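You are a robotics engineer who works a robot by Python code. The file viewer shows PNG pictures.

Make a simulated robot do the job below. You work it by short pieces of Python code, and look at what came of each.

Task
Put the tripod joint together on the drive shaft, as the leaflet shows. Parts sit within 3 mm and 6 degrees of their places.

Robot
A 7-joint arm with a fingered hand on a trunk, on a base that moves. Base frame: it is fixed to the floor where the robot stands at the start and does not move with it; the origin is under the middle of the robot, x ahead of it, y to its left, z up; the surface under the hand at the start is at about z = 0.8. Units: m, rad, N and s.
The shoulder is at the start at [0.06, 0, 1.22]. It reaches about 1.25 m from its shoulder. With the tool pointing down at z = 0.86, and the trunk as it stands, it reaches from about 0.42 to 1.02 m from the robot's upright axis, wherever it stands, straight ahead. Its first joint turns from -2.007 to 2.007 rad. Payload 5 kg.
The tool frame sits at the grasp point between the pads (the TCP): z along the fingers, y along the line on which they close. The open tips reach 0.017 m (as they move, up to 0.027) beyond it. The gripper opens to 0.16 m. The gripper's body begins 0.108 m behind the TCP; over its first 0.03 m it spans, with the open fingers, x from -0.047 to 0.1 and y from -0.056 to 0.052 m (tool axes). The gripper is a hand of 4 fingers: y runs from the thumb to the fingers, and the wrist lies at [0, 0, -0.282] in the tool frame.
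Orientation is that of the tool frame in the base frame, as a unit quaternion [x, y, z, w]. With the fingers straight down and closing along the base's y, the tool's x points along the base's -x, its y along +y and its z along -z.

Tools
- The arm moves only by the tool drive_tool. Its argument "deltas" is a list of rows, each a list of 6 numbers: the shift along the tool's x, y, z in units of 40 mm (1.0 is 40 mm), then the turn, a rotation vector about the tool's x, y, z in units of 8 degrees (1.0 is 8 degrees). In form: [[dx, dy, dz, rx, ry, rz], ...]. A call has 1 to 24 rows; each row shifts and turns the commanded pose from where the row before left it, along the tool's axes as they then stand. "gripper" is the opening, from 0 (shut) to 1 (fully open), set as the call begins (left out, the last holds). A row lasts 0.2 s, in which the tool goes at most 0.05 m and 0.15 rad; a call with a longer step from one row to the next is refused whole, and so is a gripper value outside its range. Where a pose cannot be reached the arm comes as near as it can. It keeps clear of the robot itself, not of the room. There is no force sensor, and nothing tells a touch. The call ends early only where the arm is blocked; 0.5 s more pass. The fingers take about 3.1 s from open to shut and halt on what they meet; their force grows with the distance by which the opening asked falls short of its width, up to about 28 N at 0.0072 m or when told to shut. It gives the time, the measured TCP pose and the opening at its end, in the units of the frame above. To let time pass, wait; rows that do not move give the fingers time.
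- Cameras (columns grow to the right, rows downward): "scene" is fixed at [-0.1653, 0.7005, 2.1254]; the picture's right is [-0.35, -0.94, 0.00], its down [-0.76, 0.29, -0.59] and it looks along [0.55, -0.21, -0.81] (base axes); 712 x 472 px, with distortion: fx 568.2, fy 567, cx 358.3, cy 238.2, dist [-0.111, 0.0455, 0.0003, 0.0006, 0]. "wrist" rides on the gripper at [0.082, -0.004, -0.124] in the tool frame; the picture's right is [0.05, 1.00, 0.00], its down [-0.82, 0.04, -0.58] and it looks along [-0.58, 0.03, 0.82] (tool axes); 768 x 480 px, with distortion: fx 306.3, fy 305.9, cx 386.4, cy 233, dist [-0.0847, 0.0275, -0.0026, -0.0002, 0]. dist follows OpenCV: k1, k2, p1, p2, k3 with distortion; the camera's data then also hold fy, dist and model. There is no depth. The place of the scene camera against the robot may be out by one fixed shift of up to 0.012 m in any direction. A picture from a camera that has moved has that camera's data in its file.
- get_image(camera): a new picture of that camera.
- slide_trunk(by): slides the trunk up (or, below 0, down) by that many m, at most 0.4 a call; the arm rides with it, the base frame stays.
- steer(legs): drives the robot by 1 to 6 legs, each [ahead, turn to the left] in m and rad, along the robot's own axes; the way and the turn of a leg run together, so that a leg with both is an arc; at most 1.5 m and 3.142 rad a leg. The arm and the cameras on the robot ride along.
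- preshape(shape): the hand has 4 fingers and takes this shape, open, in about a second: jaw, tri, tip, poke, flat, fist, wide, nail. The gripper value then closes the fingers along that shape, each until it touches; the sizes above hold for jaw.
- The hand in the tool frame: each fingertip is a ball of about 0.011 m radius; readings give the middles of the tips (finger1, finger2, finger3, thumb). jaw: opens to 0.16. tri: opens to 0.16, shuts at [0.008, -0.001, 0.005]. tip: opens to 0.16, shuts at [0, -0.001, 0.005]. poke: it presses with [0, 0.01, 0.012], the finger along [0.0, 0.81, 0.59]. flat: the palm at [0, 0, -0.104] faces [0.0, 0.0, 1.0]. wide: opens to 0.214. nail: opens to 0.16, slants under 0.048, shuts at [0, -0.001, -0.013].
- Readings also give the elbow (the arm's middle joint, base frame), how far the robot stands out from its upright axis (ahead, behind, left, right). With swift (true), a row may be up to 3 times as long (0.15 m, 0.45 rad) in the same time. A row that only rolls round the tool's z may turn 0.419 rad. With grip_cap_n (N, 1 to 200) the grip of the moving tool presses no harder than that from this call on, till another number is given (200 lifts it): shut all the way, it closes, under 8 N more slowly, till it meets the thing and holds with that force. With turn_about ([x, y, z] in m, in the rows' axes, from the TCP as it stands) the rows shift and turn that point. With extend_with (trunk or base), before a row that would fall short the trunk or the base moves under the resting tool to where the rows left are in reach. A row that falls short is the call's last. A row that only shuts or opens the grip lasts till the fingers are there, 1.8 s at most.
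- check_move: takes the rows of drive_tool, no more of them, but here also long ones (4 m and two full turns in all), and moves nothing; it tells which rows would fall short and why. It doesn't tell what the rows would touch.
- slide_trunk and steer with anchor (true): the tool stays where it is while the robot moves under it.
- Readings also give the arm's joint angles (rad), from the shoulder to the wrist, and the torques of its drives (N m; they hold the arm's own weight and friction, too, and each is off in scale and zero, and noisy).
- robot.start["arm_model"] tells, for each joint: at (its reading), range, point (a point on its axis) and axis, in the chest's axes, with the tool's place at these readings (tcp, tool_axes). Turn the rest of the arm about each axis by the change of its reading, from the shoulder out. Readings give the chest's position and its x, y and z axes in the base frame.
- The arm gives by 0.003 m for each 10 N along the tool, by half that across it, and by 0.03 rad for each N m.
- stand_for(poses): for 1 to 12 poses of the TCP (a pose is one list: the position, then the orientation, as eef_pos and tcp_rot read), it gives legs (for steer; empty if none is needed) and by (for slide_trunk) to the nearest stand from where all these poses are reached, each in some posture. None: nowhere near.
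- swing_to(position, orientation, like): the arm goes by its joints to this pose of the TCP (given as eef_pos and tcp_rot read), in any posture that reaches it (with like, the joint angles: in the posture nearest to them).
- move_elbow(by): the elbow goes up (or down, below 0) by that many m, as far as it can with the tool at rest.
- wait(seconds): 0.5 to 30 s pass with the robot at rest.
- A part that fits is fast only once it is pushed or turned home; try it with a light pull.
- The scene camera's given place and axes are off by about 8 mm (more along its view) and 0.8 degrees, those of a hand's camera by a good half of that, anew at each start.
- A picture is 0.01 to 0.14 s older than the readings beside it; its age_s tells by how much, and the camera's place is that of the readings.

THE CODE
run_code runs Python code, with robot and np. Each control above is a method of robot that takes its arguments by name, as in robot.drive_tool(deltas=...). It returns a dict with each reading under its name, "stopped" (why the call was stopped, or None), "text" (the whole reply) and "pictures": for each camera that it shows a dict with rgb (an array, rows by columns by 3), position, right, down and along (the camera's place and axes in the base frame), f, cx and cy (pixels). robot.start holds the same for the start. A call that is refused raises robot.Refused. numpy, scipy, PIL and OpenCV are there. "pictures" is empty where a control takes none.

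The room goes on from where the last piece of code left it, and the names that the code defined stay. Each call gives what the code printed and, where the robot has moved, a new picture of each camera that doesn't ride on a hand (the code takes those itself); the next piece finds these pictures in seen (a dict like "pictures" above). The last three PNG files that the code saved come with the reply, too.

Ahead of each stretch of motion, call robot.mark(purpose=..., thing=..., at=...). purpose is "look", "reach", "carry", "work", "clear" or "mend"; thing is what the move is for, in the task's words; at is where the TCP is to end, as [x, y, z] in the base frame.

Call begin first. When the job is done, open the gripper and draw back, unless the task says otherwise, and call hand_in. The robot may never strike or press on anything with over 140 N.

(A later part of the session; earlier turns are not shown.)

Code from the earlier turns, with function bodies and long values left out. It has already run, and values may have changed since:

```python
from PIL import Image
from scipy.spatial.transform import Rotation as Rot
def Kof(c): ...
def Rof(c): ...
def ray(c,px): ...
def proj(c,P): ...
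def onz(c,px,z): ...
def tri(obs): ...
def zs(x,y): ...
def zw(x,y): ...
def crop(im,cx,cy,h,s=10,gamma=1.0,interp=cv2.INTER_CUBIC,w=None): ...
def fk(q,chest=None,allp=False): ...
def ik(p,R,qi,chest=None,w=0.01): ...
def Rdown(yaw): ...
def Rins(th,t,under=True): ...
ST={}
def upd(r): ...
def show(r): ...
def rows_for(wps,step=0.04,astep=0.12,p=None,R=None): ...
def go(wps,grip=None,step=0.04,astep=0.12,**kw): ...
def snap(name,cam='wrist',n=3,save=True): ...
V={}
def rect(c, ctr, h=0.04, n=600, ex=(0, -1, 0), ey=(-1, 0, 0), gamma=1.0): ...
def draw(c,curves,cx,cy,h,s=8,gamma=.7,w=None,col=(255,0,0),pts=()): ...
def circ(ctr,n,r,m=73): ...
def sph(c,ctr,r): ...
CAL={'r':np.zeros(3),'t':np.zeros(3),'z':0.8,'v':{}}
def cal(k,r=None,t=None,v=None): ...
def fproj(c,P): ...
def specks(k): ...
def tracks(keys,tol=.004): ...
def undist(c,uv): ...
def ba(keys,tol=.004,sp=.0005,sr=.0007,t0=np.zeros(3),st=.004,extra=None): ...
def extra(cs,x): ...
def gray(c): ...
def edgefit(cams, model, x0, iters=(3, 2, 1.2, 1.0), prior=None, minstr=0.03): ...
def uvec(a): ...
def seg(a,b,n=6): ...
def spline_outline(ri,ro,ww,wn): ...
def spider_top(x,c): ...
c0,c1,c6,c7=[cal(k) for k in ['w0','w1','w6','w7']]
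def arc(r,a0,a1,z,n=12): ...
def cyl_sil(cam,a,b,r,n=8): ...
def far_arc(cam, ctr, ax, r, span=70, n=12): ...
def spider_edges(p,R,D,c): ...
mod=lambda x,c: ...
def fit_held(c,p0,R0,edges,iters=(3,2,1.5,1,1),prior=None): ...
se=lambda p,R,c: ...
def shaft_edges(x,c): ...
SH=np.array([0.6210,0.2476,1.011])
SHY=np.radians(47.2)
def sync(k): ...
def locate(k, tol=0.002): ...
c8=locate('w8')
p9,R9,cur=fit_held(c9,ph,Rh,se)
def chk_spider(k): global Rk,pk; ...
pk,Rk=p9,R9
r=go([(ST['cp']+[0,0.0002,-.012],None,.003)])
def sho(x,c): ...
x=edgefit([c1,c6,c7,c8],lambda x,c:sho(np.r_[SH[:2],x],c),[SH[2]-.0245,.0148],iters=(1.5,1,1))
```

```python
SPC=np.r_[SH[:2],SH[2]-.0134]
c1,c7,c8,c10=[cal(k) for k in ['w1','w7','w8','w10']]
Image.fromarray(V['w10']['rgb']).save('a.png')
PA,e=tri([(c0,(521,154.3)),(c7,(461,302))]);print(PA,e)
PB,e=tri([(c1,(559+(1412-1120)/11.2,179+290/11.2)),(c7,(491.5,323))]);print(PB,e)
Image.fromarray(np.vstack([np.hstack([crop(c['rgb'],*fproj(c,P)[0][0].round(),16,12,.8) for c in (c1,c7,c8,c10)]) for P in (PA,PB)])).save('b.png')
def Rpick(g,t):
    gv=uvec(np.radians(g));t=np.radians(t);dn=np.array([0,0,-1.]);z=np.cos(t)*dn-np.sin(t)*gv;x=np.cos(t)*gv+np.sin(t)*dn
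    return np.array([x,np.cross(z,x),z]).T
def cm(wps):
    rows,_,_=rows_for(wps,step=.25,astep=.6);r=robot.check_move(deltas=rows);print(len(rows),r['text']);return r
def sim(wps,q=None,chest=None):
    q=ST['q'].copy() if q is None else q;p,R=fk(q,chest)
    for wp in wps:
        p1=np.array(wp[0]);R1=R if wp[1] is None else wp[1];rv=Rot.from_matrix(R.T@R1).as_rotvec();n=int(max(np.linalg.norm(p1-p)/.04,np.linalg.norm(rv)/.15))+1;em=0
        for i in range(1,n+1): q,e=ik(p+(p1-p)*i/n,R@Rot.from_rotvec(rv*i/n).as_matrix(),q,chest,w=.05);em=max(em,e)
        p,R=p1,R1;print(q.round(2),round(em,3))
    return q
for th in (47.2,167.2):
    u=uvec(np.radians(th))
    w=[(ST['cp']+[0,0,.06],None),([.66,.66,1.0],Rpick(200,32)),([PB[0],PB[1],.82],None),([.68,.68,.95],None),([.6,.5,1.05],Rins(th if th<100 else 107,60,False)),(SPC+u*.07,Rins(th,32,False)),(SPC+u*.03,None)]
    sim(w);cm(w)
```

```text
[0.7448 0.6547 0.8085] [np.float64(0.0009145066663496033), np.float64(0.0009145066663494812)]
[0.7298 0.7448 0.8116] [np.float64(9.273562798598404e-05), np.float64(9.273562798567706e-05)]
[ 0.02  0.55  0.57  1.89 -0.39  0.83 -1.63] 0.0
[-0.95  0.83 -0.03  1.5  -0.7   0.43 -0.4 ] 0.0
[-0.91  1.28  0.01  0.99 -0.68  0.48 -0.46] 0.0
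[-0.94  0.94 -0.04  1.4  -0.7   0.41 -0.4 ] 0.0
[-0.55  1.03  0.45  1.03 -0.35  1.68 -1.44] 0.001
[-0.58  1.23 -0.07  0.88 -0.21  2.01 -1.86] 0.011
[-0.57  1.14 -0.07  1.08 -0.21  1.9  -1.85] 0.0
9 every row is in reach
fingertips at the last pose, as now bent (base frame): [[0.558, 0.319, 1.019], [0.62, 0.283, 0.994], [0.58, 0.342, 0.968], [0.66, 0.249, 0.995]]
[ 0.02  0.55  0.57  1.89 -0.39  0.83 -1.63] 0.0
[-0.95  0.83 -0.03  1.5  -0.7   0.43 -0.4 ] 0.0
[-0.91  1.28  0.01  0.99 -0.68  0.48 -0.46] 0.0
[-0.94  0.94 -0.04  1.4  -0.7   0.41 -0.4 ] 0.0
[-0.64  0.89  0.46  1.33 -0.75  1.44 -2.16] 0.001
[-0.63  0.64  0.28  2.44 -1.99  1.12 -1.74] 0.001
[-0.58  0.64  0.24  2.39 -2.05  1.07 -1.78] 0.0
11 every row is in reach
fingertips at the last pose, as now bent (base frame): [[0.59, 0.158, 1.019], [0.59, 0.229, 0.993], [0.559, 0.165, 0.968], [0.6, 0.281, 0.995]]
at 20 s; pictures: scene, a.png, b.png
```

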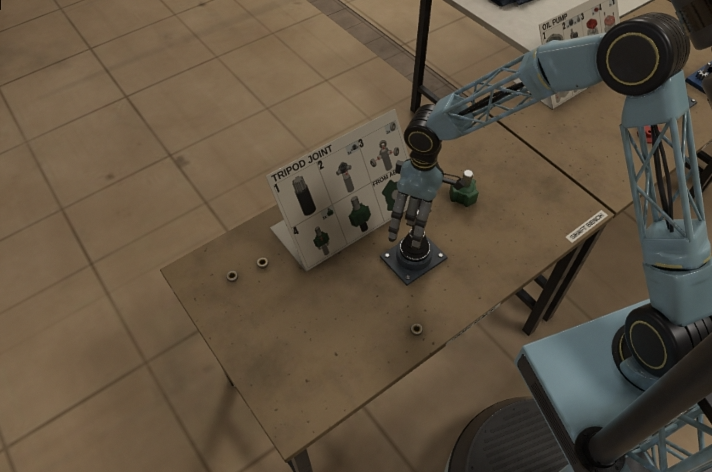

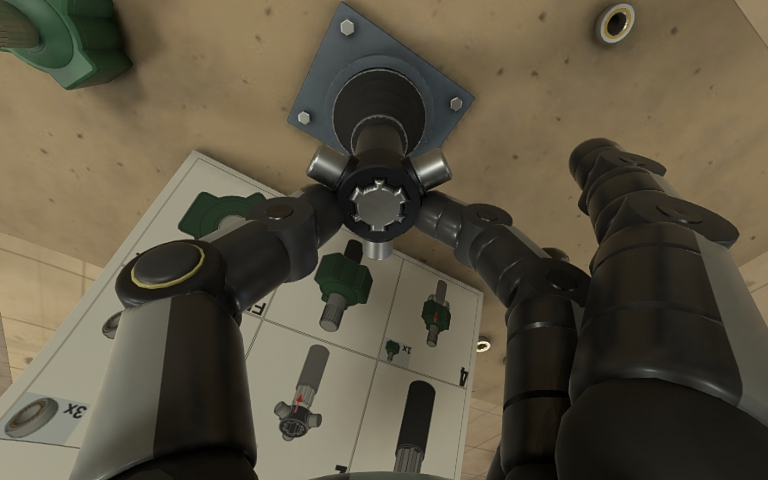

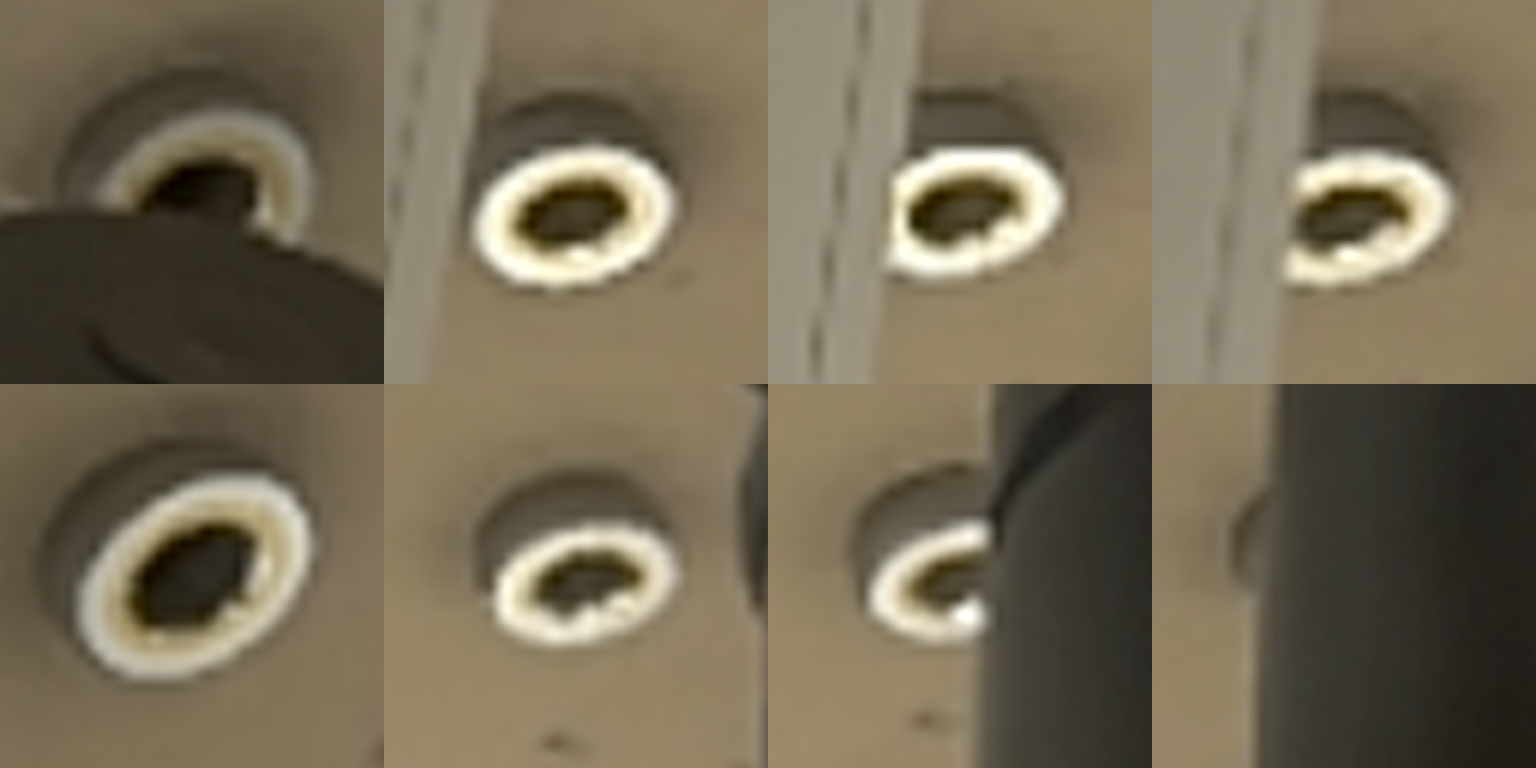

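```python
def roller_edges(p,a,D,c,parts=('sil','bore')):
    # p centre, a axis; D = outer radius, thickness, face radius, bore radius
    Ro,T,Rf,Rb=D;a=a/np.linalg.norm(a);d=c['position']-p
    if d@a<0:a=-a
    e1=d-a*(d@a);e1/=np.linalg.norm(e1);e2=np.cross(a,e1);E=[]
    t=np.linspace(0,2*np.pi,48);ring=lambda r,h,t:p+h*a+r*(np.cos(t)[:,None]*e1+np.sin(t)[:,None]*e2)
    hs=np.linspace(-T/2,T/2,15);rs=Ro-(Ro-Rf)*(hs/(T/2))**2
    allp=np.vstack([ring(r,h,np.linspace(0,2*np.pi,180,endpoint=False)) for r,h in zip(rs,hs)])
    w=-d/np.linalg.norm(d);b1=e2;b2=np.cross(w,b1);Q=allp-c['position'];Q=Q/(Q@w)[:,None];xy=np.c_[Q@b1,Q@b2]
    n=np.c_[np.cos(t),np.sin(t)];S=xy@n.T;W=np.exp((S-S.max(0))/2e-5);W/=W.sum(0);sil=W.T@allp
    if 'sil' in parts:E.append((sil,0))
    if 'face' in parts:E.append((ring(Rf,T/2,t),0))
    if 'bore' in parts:E.append((ring(Rb,T/2-.0005,np.radians(np.linspace(-75,75,20))),0))
    return E
PC=onz(c10,(615,23),.811);print(PC)
EZ=np.array([0,0,1.])
DR=np.array([.0155,.011,.0135,.009])
Image.fromarray(np.hstack([crop(c['rgb'],*fproj(c,PC)[0][0].round(),26,11,.8) for c in (c8,cal('w9'),c10)])).save('a.png')
Image.fromarray(np.hstack([draw(c,[p for p,_ in roller_edges(np.r_[P[:2],CAL['z']+.0055],EZ,DR,c,('sil','face','bore'))],*fproj(c,P)[0][0].round(),26,11,.8) for c,P in ((c10,PC),(c1,PB),(c7,PA))])).save('b.png')
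```

```text
[0.409  0.3291 0.811 ]
at 20 s; pictures: a.png, b.png
```

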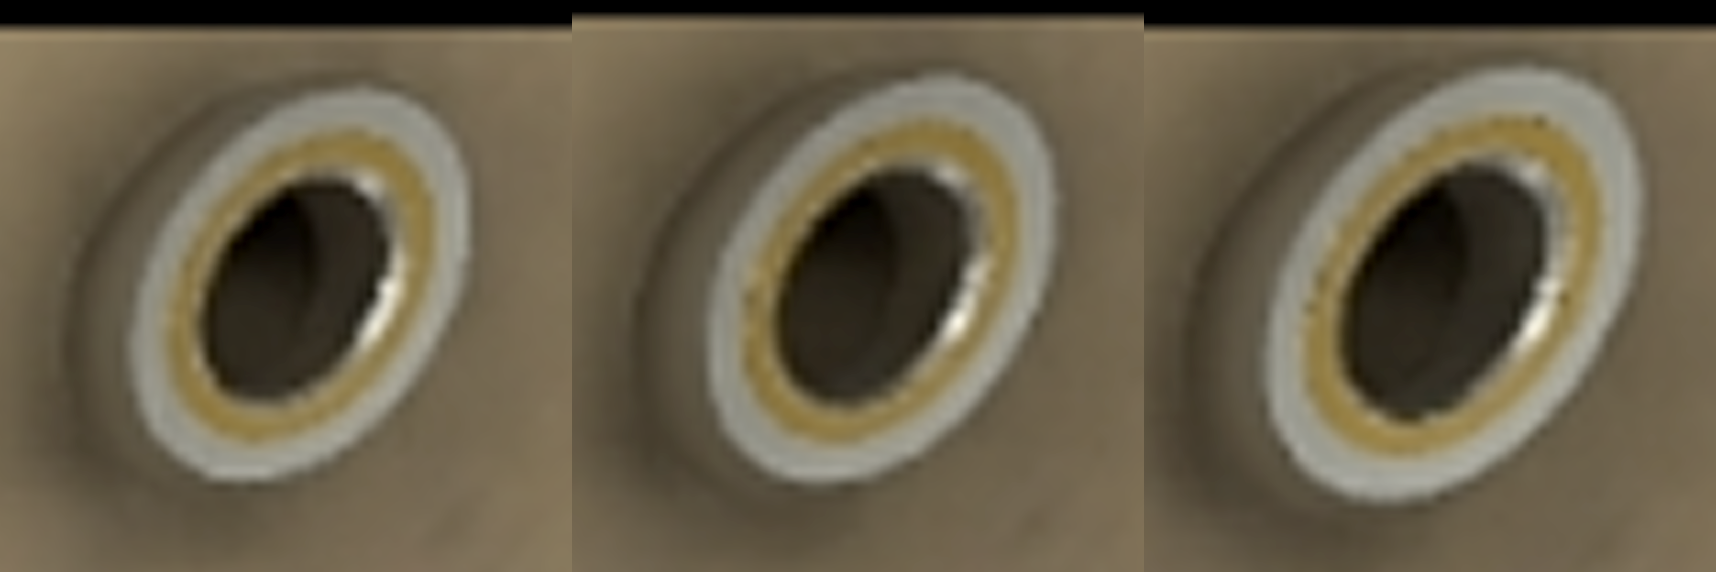

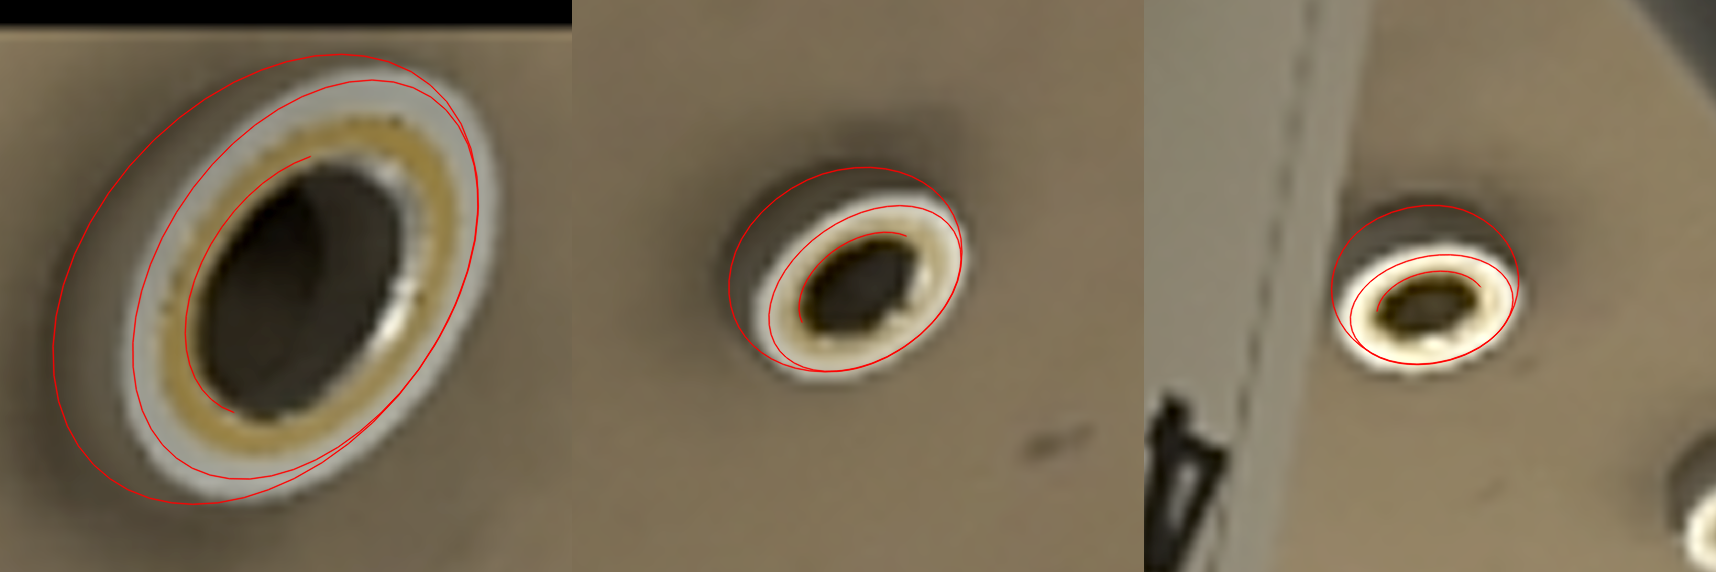

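```python
sync('w12')
robot.mark(purpose='clear',thing='spider',at=(ST['cp']+[0,0,.06]).tolist())
r=go([(ST['cp']+[0,0,.0072],None,.004)])
ST['cp']=cal('w12')['tp'].copy()
r=go([(ST['cp'],None)],grip=.30);print(r['fingertips'])
r=go([(ST['cp']+[0,0,.02],None,.01),(ST['cp']+[0,0.005,.06],None,.02)]);print(r['fingertips'])
snap('w13',save=False);c13=locate('w13')
PIN=np.array([0,0,.005])
RB=Rpick(200,31);GB=np.r_[PB[:2],CAL['z']+.0125]-RB@PIN
robot.mark(purpose='reach',thing='roller',at=GB.tolist())
r=go([([.61,.45,1.05],Rpick(215,14),.045),([.64,.66,.96],Rpick(204,27),.045),(GB+[-.012,-.004,.055],RB,.035)]);print(r['fingertips'])
snap('w14')
Image.fromarray(draw(c13,[p for p,_ in se(SPC,Rot.from_euler('z',SHY).as_matrix(),c13)],380,160,60,7,.6,w=90)).save('a.png')
```

```text
t 20.5 stop None p [0.6267 0.2525 1.0068] dp(mm) [ 0.8  0.4 -6.3] dR(deg) [-0.06  0.04 -0.1 ] open 0.0338
  q [-0.01   0.618  0.527  1.908 -0.445  0.75  -1.587] tq [3.06, -30.33, 4.38, -10.65, -0.06, 0.39, -0.36] chest [-0.0005  0.0011  1.219 ]
t 22.7 stop None p [0.6269 0.2511 1.004 ] dp(mm) [ 1.  -1.  -1.9] dR(deg) [ 0.    0.19 -0.21] open 0.051
  q [-0.014  0.623  0.524  1.906 -0.447  0.749 -1.585] tq [2.49, -31.89, 4.6, -13.12, -0.26, -0.28, -0.35] chest [-0.0006  0.001   1.2193]
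[[0.0306, 0.1252, -0.0157], [-0.0002, 0.0344, 0.006], [-0.0311, 0.1229, -0.0129], [-0.0001, -0.037, 0.0044]]
t 24.1 stop None p [0.6253 0.2553 1.0645] dp(mm) [-0.6 -1.8 -1.4] dR(deg) [ 0.    0.19 -0.21] open 0.051
  q [ 0.019  0.546  0.574  1.878 -0.389  0.848 -1.625] tq [2.32, -30.11, 4.53, -14.32, -0.26, -0.17, -0.41] chest [-0.0005  0.0011  1.2193]
[[0.0306, 0.1252, -0.0157], [-0.0002, 0.0344, 0.006], [-0.0297, 0.1219, -0.0131], [-0.0001, -0.037, 0.0044]]
w13 specks 86 med 0.06 v [-0.42 -0.43  0.05 -0.31  0.22 -0.75] cam-cmd [-1.1 -0.4 -1.6] [-0.09  0.18 -0.03]
t 27.7 stop None p [0.7136 0.7388 0.874 ] dp(mm) [-1.8 -1.1  0.1] dR(deg) [-0.22  0.24  0.02] open 0.0509
  q [-0.904  1.176  0.04   1.077 -0.67   0.52  -0.482] tq [2.45, -49.86, -0.67, -16.65, -0.64, -0.73, -0.41] chest [-0.0009  0.0011  1.2194]
[[0.0306, 0.1252, -0.0157], [-0.0002, 0.0344, 0.006], [-0.0297, 0.1219, -0.0131], [-0.0001, -0.037, 0.0044]]
at 28 s; pictures: scene, w14.png, a.png
```

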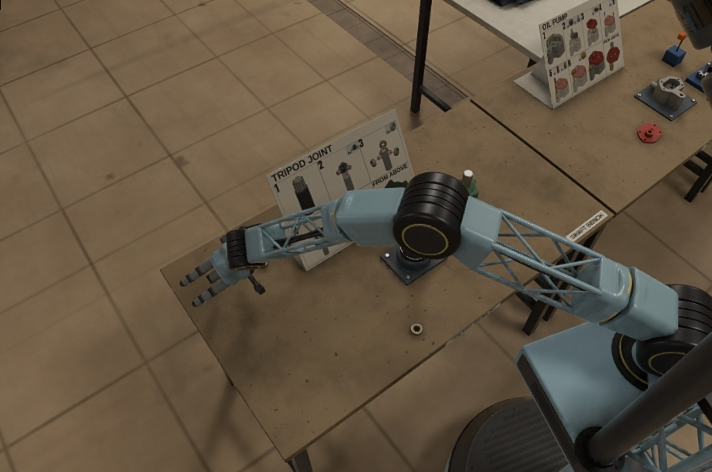

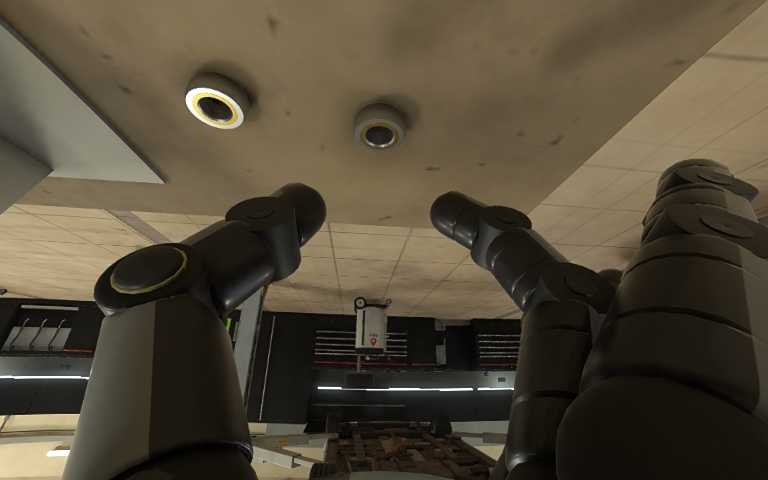

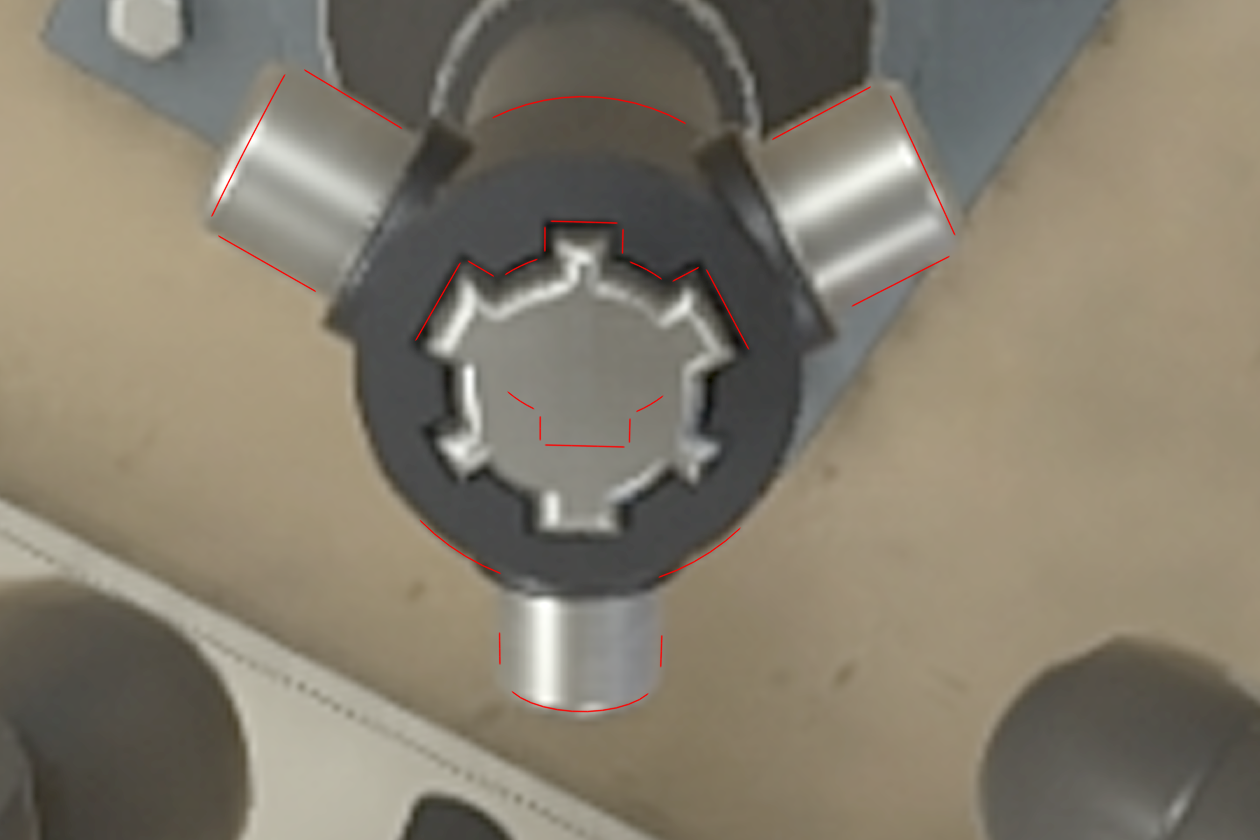

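```python
keys=['w0','w1','w2','w3','w5','w6','w7','w8','w10','w13','w14']
ba(keys,.004,extra=extra,sr=.001);ba(keys,.002,extra=extra,sr=.001)
c0,c1,c6,c7,c10,c13,c14=[cal(k) for k in ['w0','w1','w6','w7','w10','w13','w14']]
PA,e=tri([(c0,(521,154.3)),(c7,(461,302)),(c14,(214.5,108))]);print(PA,e)
PB,e=tri([(c1,(559+(1412-1120)/11.2,179+290/11.2)),(c7,(491.5,323)),(c14,(379,135))]);print(PB,e)
PC=onz(c10,(616,23),CAL['z']+.012)
def mod(x,c):
    D=x[6:10];z=CAL['z']+D[1]/2
    if c['name']=='w14': return roller_edges(np.r_[x[0:2],z],EZ,D,c,('sil','face','bore'))+roller_edges(np.r_[x[2:4],z],EZ,D,c,('sil','bore'))
    return roller_edges(np.r_[x[4:6],z],EZ,D,c,('sil','face','bore'))
xr=edgefit([c14,c10],mod,np.r_[PA[:2],PB[:2],PC[:2],.016,.012,.0147,.009],iters=(3,2,1.5,1));print(xr)
Image.fromarray(np.hstack([draw(c,[p for p,_ in mod(xr,c)],*fproj(c,P-[0,0,.005])[0][0].round(),40,7,.7) for c,P in ((c14,PA),(c14,PB),(c10,PC))])).save('b.png')
```

```text
w0 112 med px 0.1 v [ 0.58  0.02  0.24  0.12 -1.26  1.17]
w1 90 med px 0.11 v [ 0.14 -0.29 -0.45 -0.09 -0.74 -0.26]
w2 32 med px 0.16 v [-0.66  0.55  0.02 -2.2   0.65  1.08]
w3 14 med px 0.2 v [ 0.08 -0.03  0.07  1.43  0.41  1.21]
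w5 32 med px 0.11 v [-0.23 -0.41  0.35  0.11 -0.25 -1.11]
w6 88 med px 0.11 v [ 0.29 -0.42 -0.41  0.25  0.67 -0.32]
w7 87 med px 0.1 v [-0.32  0.12  0.4  -0.32  0.93 -0.02]
w8 80 med px 0.09 v [ 0.46  0.66 -0.8   0.28 -0.62 -1.17]
w10 67 med px 0.09 v [-0.07  0.23 -0.07 -0.82  0.02 -0.08]
w13 105 med px 0.1 v [-0.51 -0.81  0.19 -0.11  0.37 -0.55]
w14 20 med px 0.11 v [ 0.24  0.38  0.46  0.43 -0.24  0.24]
r(deg) [0.0136 0.5087 0.6196] +- [0.0354 0.0507 0.0704] t(mm) [-6.7142  3.0788  4.6301] +- [0.4912 0.5101 0.9468] z 0.800076890774943 0.0009964049300669666
w0 107 med px 0.09 v [ 0.52  0.01  0.22  0.21 -1.19  1.19]
w1 88 med px 0.1 v [ 0.17 -0.3  -0.44 -0.02 -0.54 -0.23]
w2 32 med px 0.16 v [-0.62  0.53  0.03 -2.11  0.84  1.13]
w3 14 med px 0.21 v [ 0.11 -0.05  0.09  1.53  0.53  1.25]
w5 31 med px 0.12 v [-0.19 -0.39  0.36  0.06 -0.04 -1.07]
w6 85 med px 0.12 v [ 0.21 -0.47 -0.4   0.33  0.56 -0.23]
w7 84 med px 0.09 v [-0.35  0.11  0.41 -0.28  0.86  0.03]
w8 75 med px 0.08 v [ 0.47  0.66 -0.8   0.24 -0.68 -1.11]
w10 64 med px 0.09 v [-0.04  0.26 -0.08 -0.79 -0.02 -0.01]
w13 100 med px 0.1 v [-0.5  -0.77  0.2  -0.22  0.36 -0.49]
w14 24 med px 0.09 v [ 0.21  0.41  0.43  0.73 -0.75 -0.3 ]
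r(deg) [-0.0052  0.5081  0.6041] +- [0.0338 0.0506 0.0696] t(mm) [-6.6409  3.1256  4.5513] +- [0.491  0.5096 0.9465] z 0.8002159861047741 0.0009957624589841672
[0.7446 0.6518 0.8104] [np.float64(0.0008066504375831147), np.float64(0.0017451717268862324), np.float64(0.0010055343715955677)]
[0.7302 0.743  0.8108] [np.float64(0.0002987584577058325), np.float64(0.00031859847281815026), np.float64(0.0001572516395916491)]
n 265 med 0.09321933935379682
[0.7448 0.6524 0.73   0.7427 0.41   0.3293 0.0161 0.0122 0.0145 0.0086]
at 28 s; pictures: b.png
```

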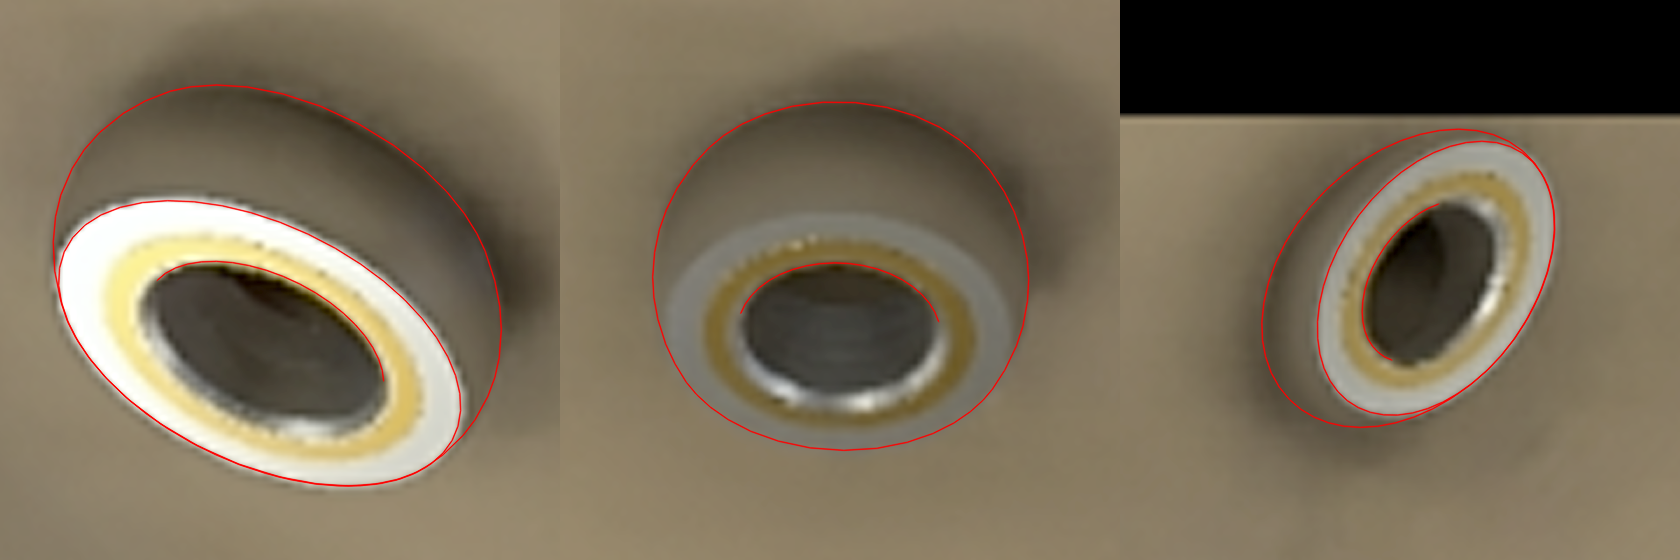

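```python
DR=np.array([.016,.012,.0146,.0086]);RA,RBp,RC=[np.r_[xr[i:i+2],CAL['z']+.006] for i in (0,2,4)]
sync('w14')
GB=np.r_[RBp[:2],0]-RB@PIN;GB[2]=CAL['z']+.017
r=go([(GB+[0,0,.018],RB,.02),(GB,None,.006)])
snap('w15',save=False);c=locate('w15')
re=lambda p,R,c: roller_edges(p,R[:,2],DR,c,('sil','bore'))
def tipsw(c): return [c['tp']+c['tR']@t for t in c['tips']]
t=tipsw(c);print(np.array(t),(t[1]+t[3])/2-RBp)
Image.fromarray(draw(c,[p for p,_ in re(RBp,np.eye(3),c)]+[sph(c,t[1],.011),sph(c,t[3],.013)],380,205,55,7,.6,w=110)).save('a.png')
```

```text
t 29.4 stop None p [0.7281 0.7428 0.8192] dp(mm) [0.5 0.9 2. ] dR(deg) [-0.05 -0.24  0.18] open 0.0499
  q [-0.906  1.283  0.026  0.979 -0.675  0.501 -0.476] tq [2.12, -41.33, 0.2, -12.08, 0.09, -0.65, -0.09] chest [ 0.0001 -0.001   1.2203]
w15 specks 8 med 0.13 v [ 0.93 -0.45  0.33  0.02 -0.43 -0.41] cam-cmd [1.  1.2 2. ] [-0.12 -0.28  0.13]
[[0.6533 0.8488 0.8163]
 [0.7198 0.7765 0.8141]
 [0.7041 0.864  0.8454]
 [0.7436 0.7091 0.8156]] [0.0017 0.     0.0086]
at 29 s; pictures: scene, a.png
```

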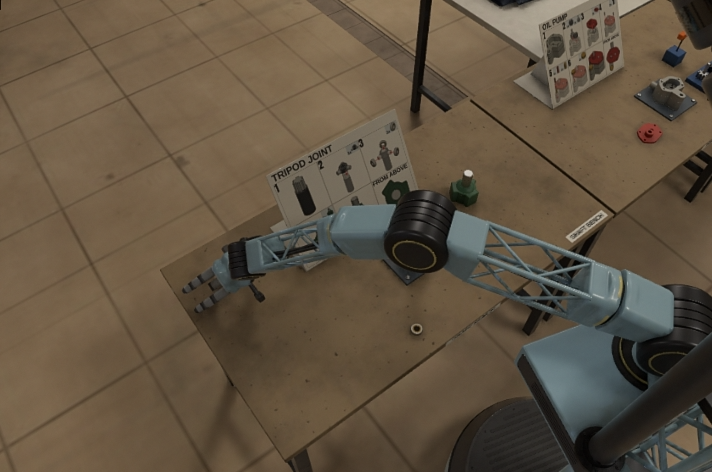

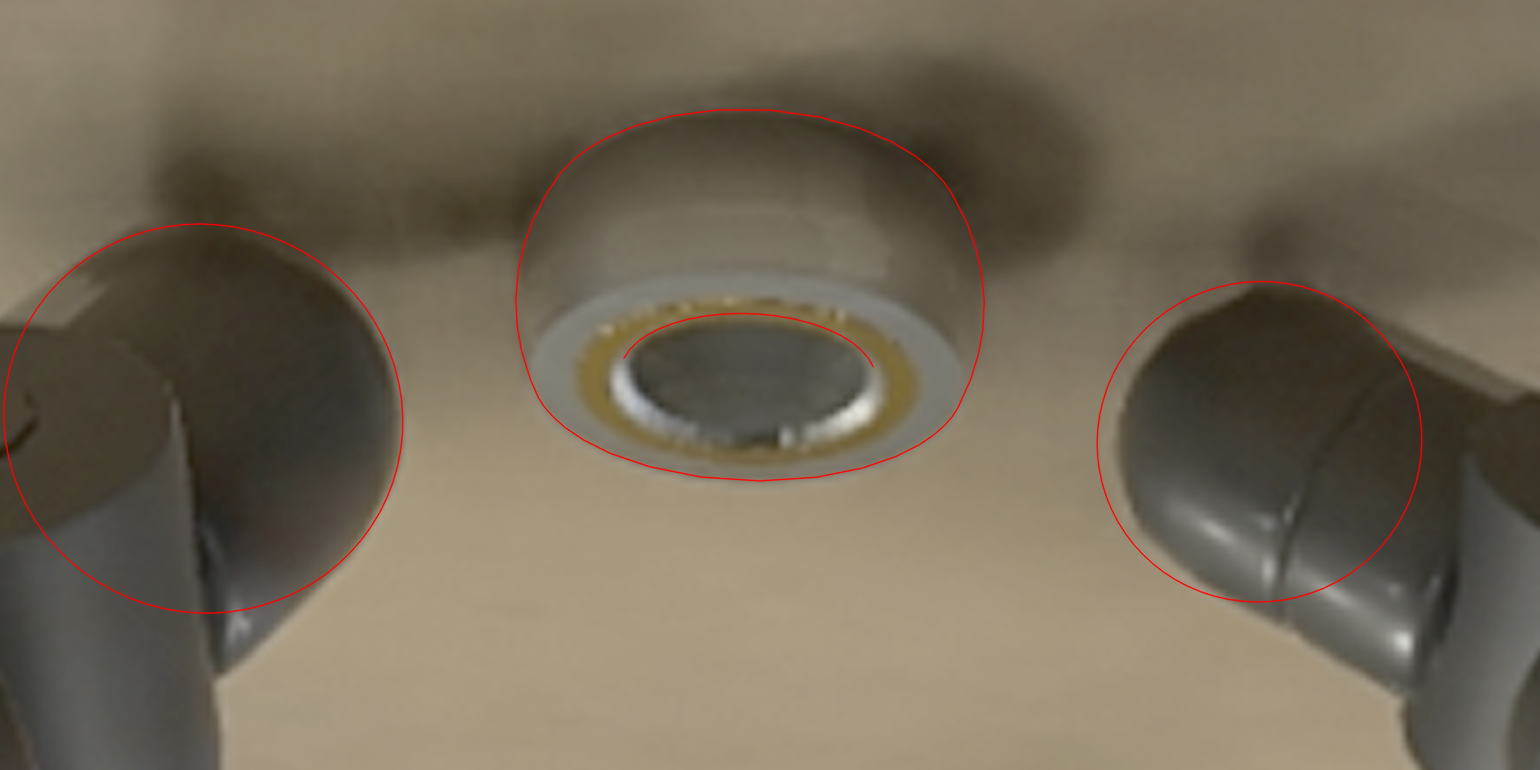

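```python
r=go([(ST['cp']+[0,0.0003,.0015],None),(ST['cp']+[0,0.0003,.0015],None),(ST['cp']+[0,0.0003,.0015],None),(ST['cp']+[0,0.0003,.0015],None),(ST['cp']+[0,0.0003,.0015],None)],grip=0.026/.16);print(r['fingertips'])
snap('w16',save=False)
robot.mark(purpose='carry',thing='roller',at=(SPC+.03*uvec(SHY)).tolist())
r=go([(ST['cp']+[0,0,.016],None,.008),(ST['cp']+[-.005,-.003,.04],None,.02)]);print(r['fingertips'])
snap('w17',save=False)
Image.fromarray(np.vstack([crop(V[k]['rgb'],380,205,45,7,.6,w=110) for k in ['w16','w17']])).save('a.png')
```

```text
t 30.9 stop None p [0.727  0.7435 0.8231] dp(mm) [-0.6  1.3  4.4] dR(deg) [ 0.24 -0.3   0.02] open 0.0249
  q [-0.904  1.278  0.03   0.981 -0.674  0.499 -0.48 ] tq [2.12, -38.29, 1.23, -9.76, 0.35, -0.55, -0.3] chest [-0.0002 -0.0013  1.2202]
[[0.0301, 0.1068, -0.0018], [-0.0003, 0.0129, 0.0022], [-0.0299, 0.1089, -0.0021], [0.0004, -0.0193, 0.0014]]
t 32.3 stop None p [0.7233 0.741  0.8564] dp(mm) [ 0.7  1.8 -2.3] dR(deg) [0.27 0.18 0.05] open 0.0265
  q [-0.901  1.211  0.037  1.04  -0.667  0.506 -0.485] tq [2.76, -50.39, -0.38, -16.8, -0.63, -0.89, -0.35] chest [-0.0003  0.0013  1.2193]
[[0.0302, 0.1236, -0.0137], [0.0003, 0.0237, 0.0065], [-0.0301, 0.1235, -0.0145], [-0.0001, -0.0258, 0.0034]]
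at 32 s; pictures: scene, a.png
```

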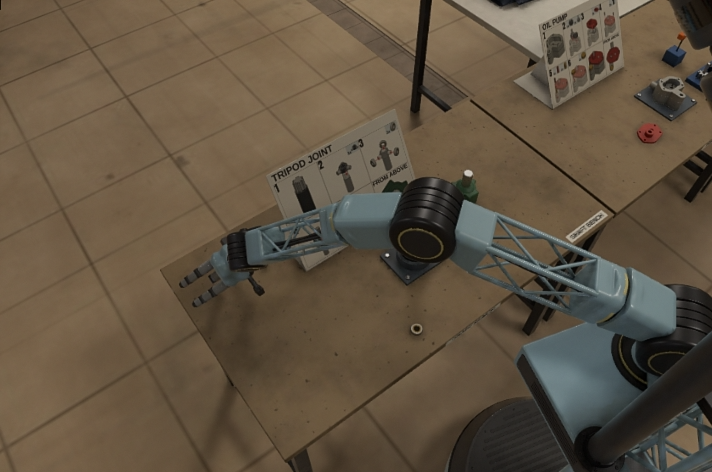

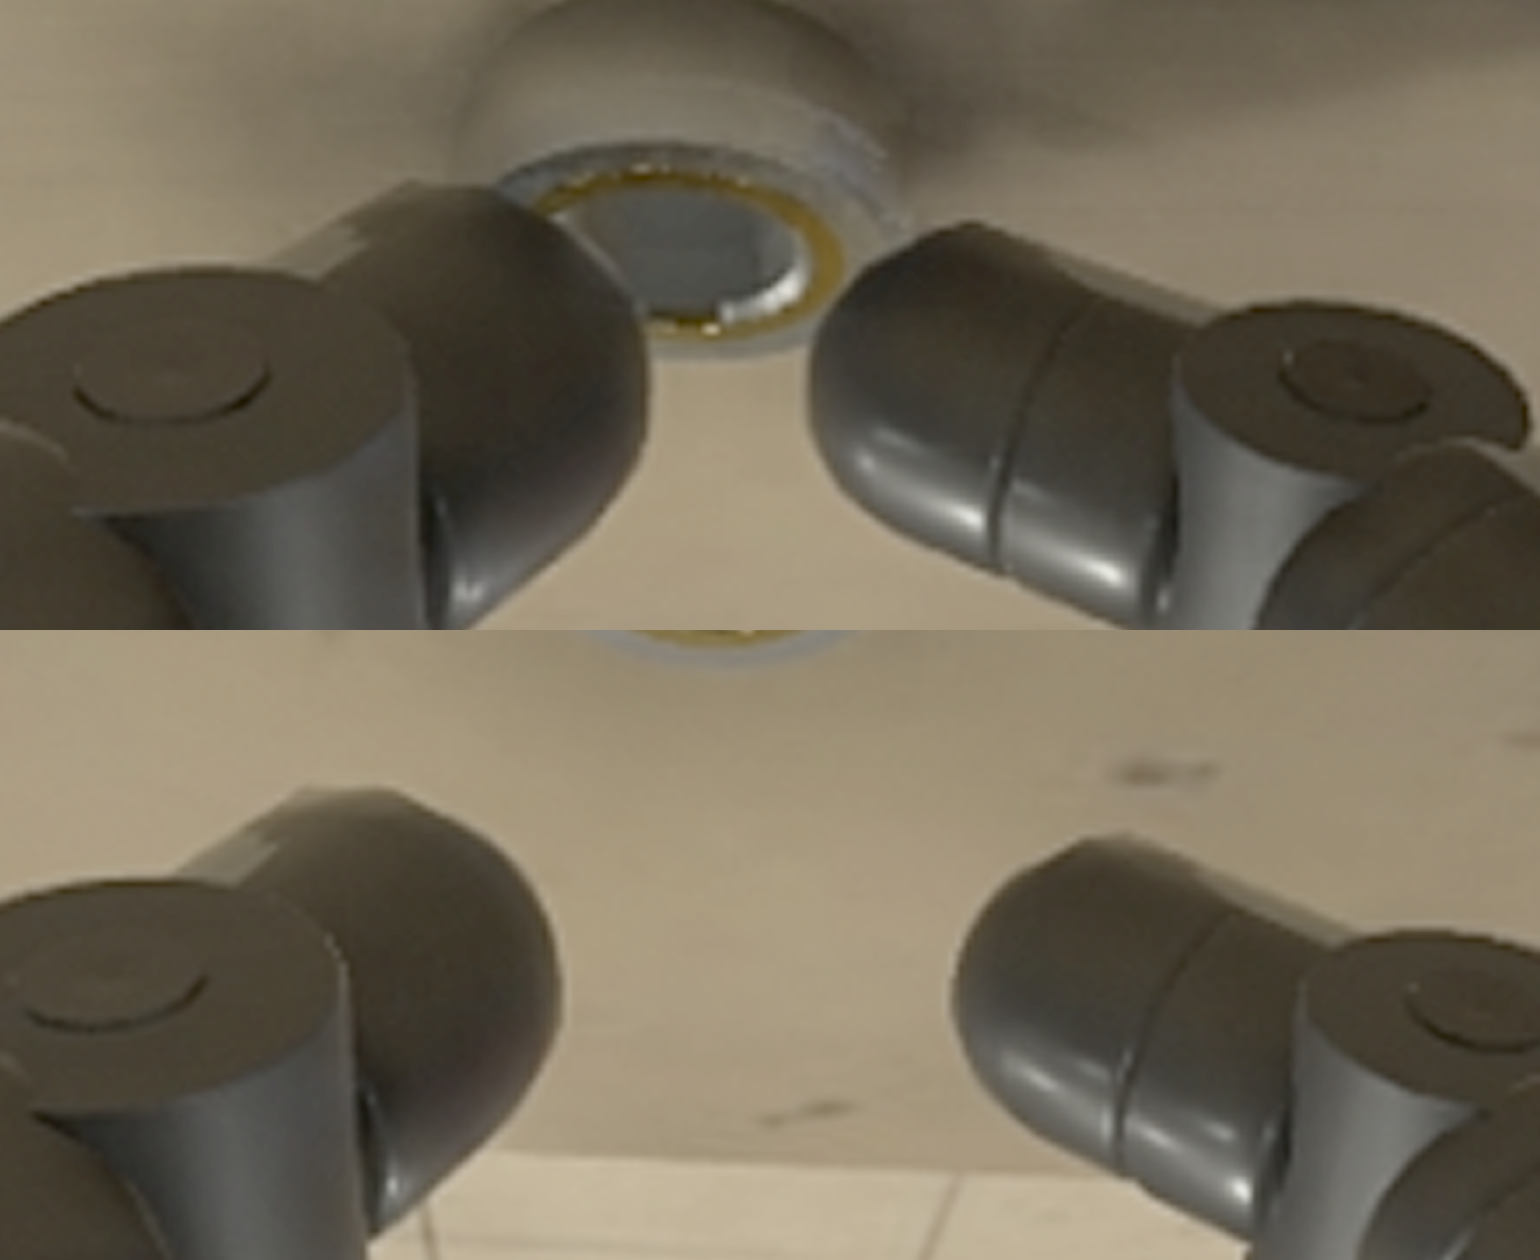

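```python
robot.mark(purpose='mend',thing='roller',at=GB.tolist())
r=robot.preshape(shape='nail');upd(r);print(r['fingertips'],r['opening'])
r=go([(ST['cp'],None)],grip=0.043/.16);print(r['text'])
import time; time.sleep(1.0)
snap('w18')
Image.fromarray(crop(V['w18']['rgb'],380,230,110,4,.55,w=200)).save('a.png')
s=snap('s1','scene',save=False);Image.fromarray(crop(s['rgb'],235,275,45,9,.6,w=70)).save('b.png')
```

```text
[[0.0302, 0.1236, -0.0137], [-0.0006, 0.0888, 0.0067], [-0.0301, 0.1235, -0.0145], [-0.0004, -0.088, 0.0065]] 0.1588
t 36.3 stop None p [0.7231 0.741  0.8561] dp(mm) [ 0.5  1.8 -2.6] dR(deg) [0.27 0.18 0.05] open 0.0414
  q [-0.901  1.213  0.037  1.04  -0.667  0.508 -0.485] tq [2.56, -50.31, -0.3, -16.35, -0.69, -1.0, -0.29] chest [-0.0004  0.0012  1.2193]
clock: 36.3
eef_pos: [0.7231, 0.741, 0.8561]
tcp_rot: [-0.167, 0.949, 0.049, 0.262]
opening: 0.0414
shape: nail
fingertips: [[0.0299, 0.1241, -0.0153], [-0.0005, 0.0323, -0.0115], [-0.0308, 0.1245, -0.0147], [0.0003, -0.0339, -0.0128]]
joint angles: [-0.901, 1.213, 0.037, 1.04, -0.667, 0.508, -0.485]
joint torques: [2.56, -50.31, -0.3, -16.35, -0.69, -1.0, -0.29]
elbow: [0.3566, 0.3797, 1.3551]
joints allow a turn about the tool's z of: [4.363, -2.793]
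trunk travel left (down, up): [-0.575, 0.415]
robot x, y, heading: [0.0005, 0.003, -0.002]
stands out: [0.756, 0.31, 0.882, 0.35]
chest position: [-0.0004, 0.0012, 1.2193]
chest axes: [[1.0, 0.0, -0.0001], [0.0, 1.0, -0.0004], [0.0001, 0.0004, 1.0]]
at 36 s; pictures: scene, w18.png, a.png, b.png
```

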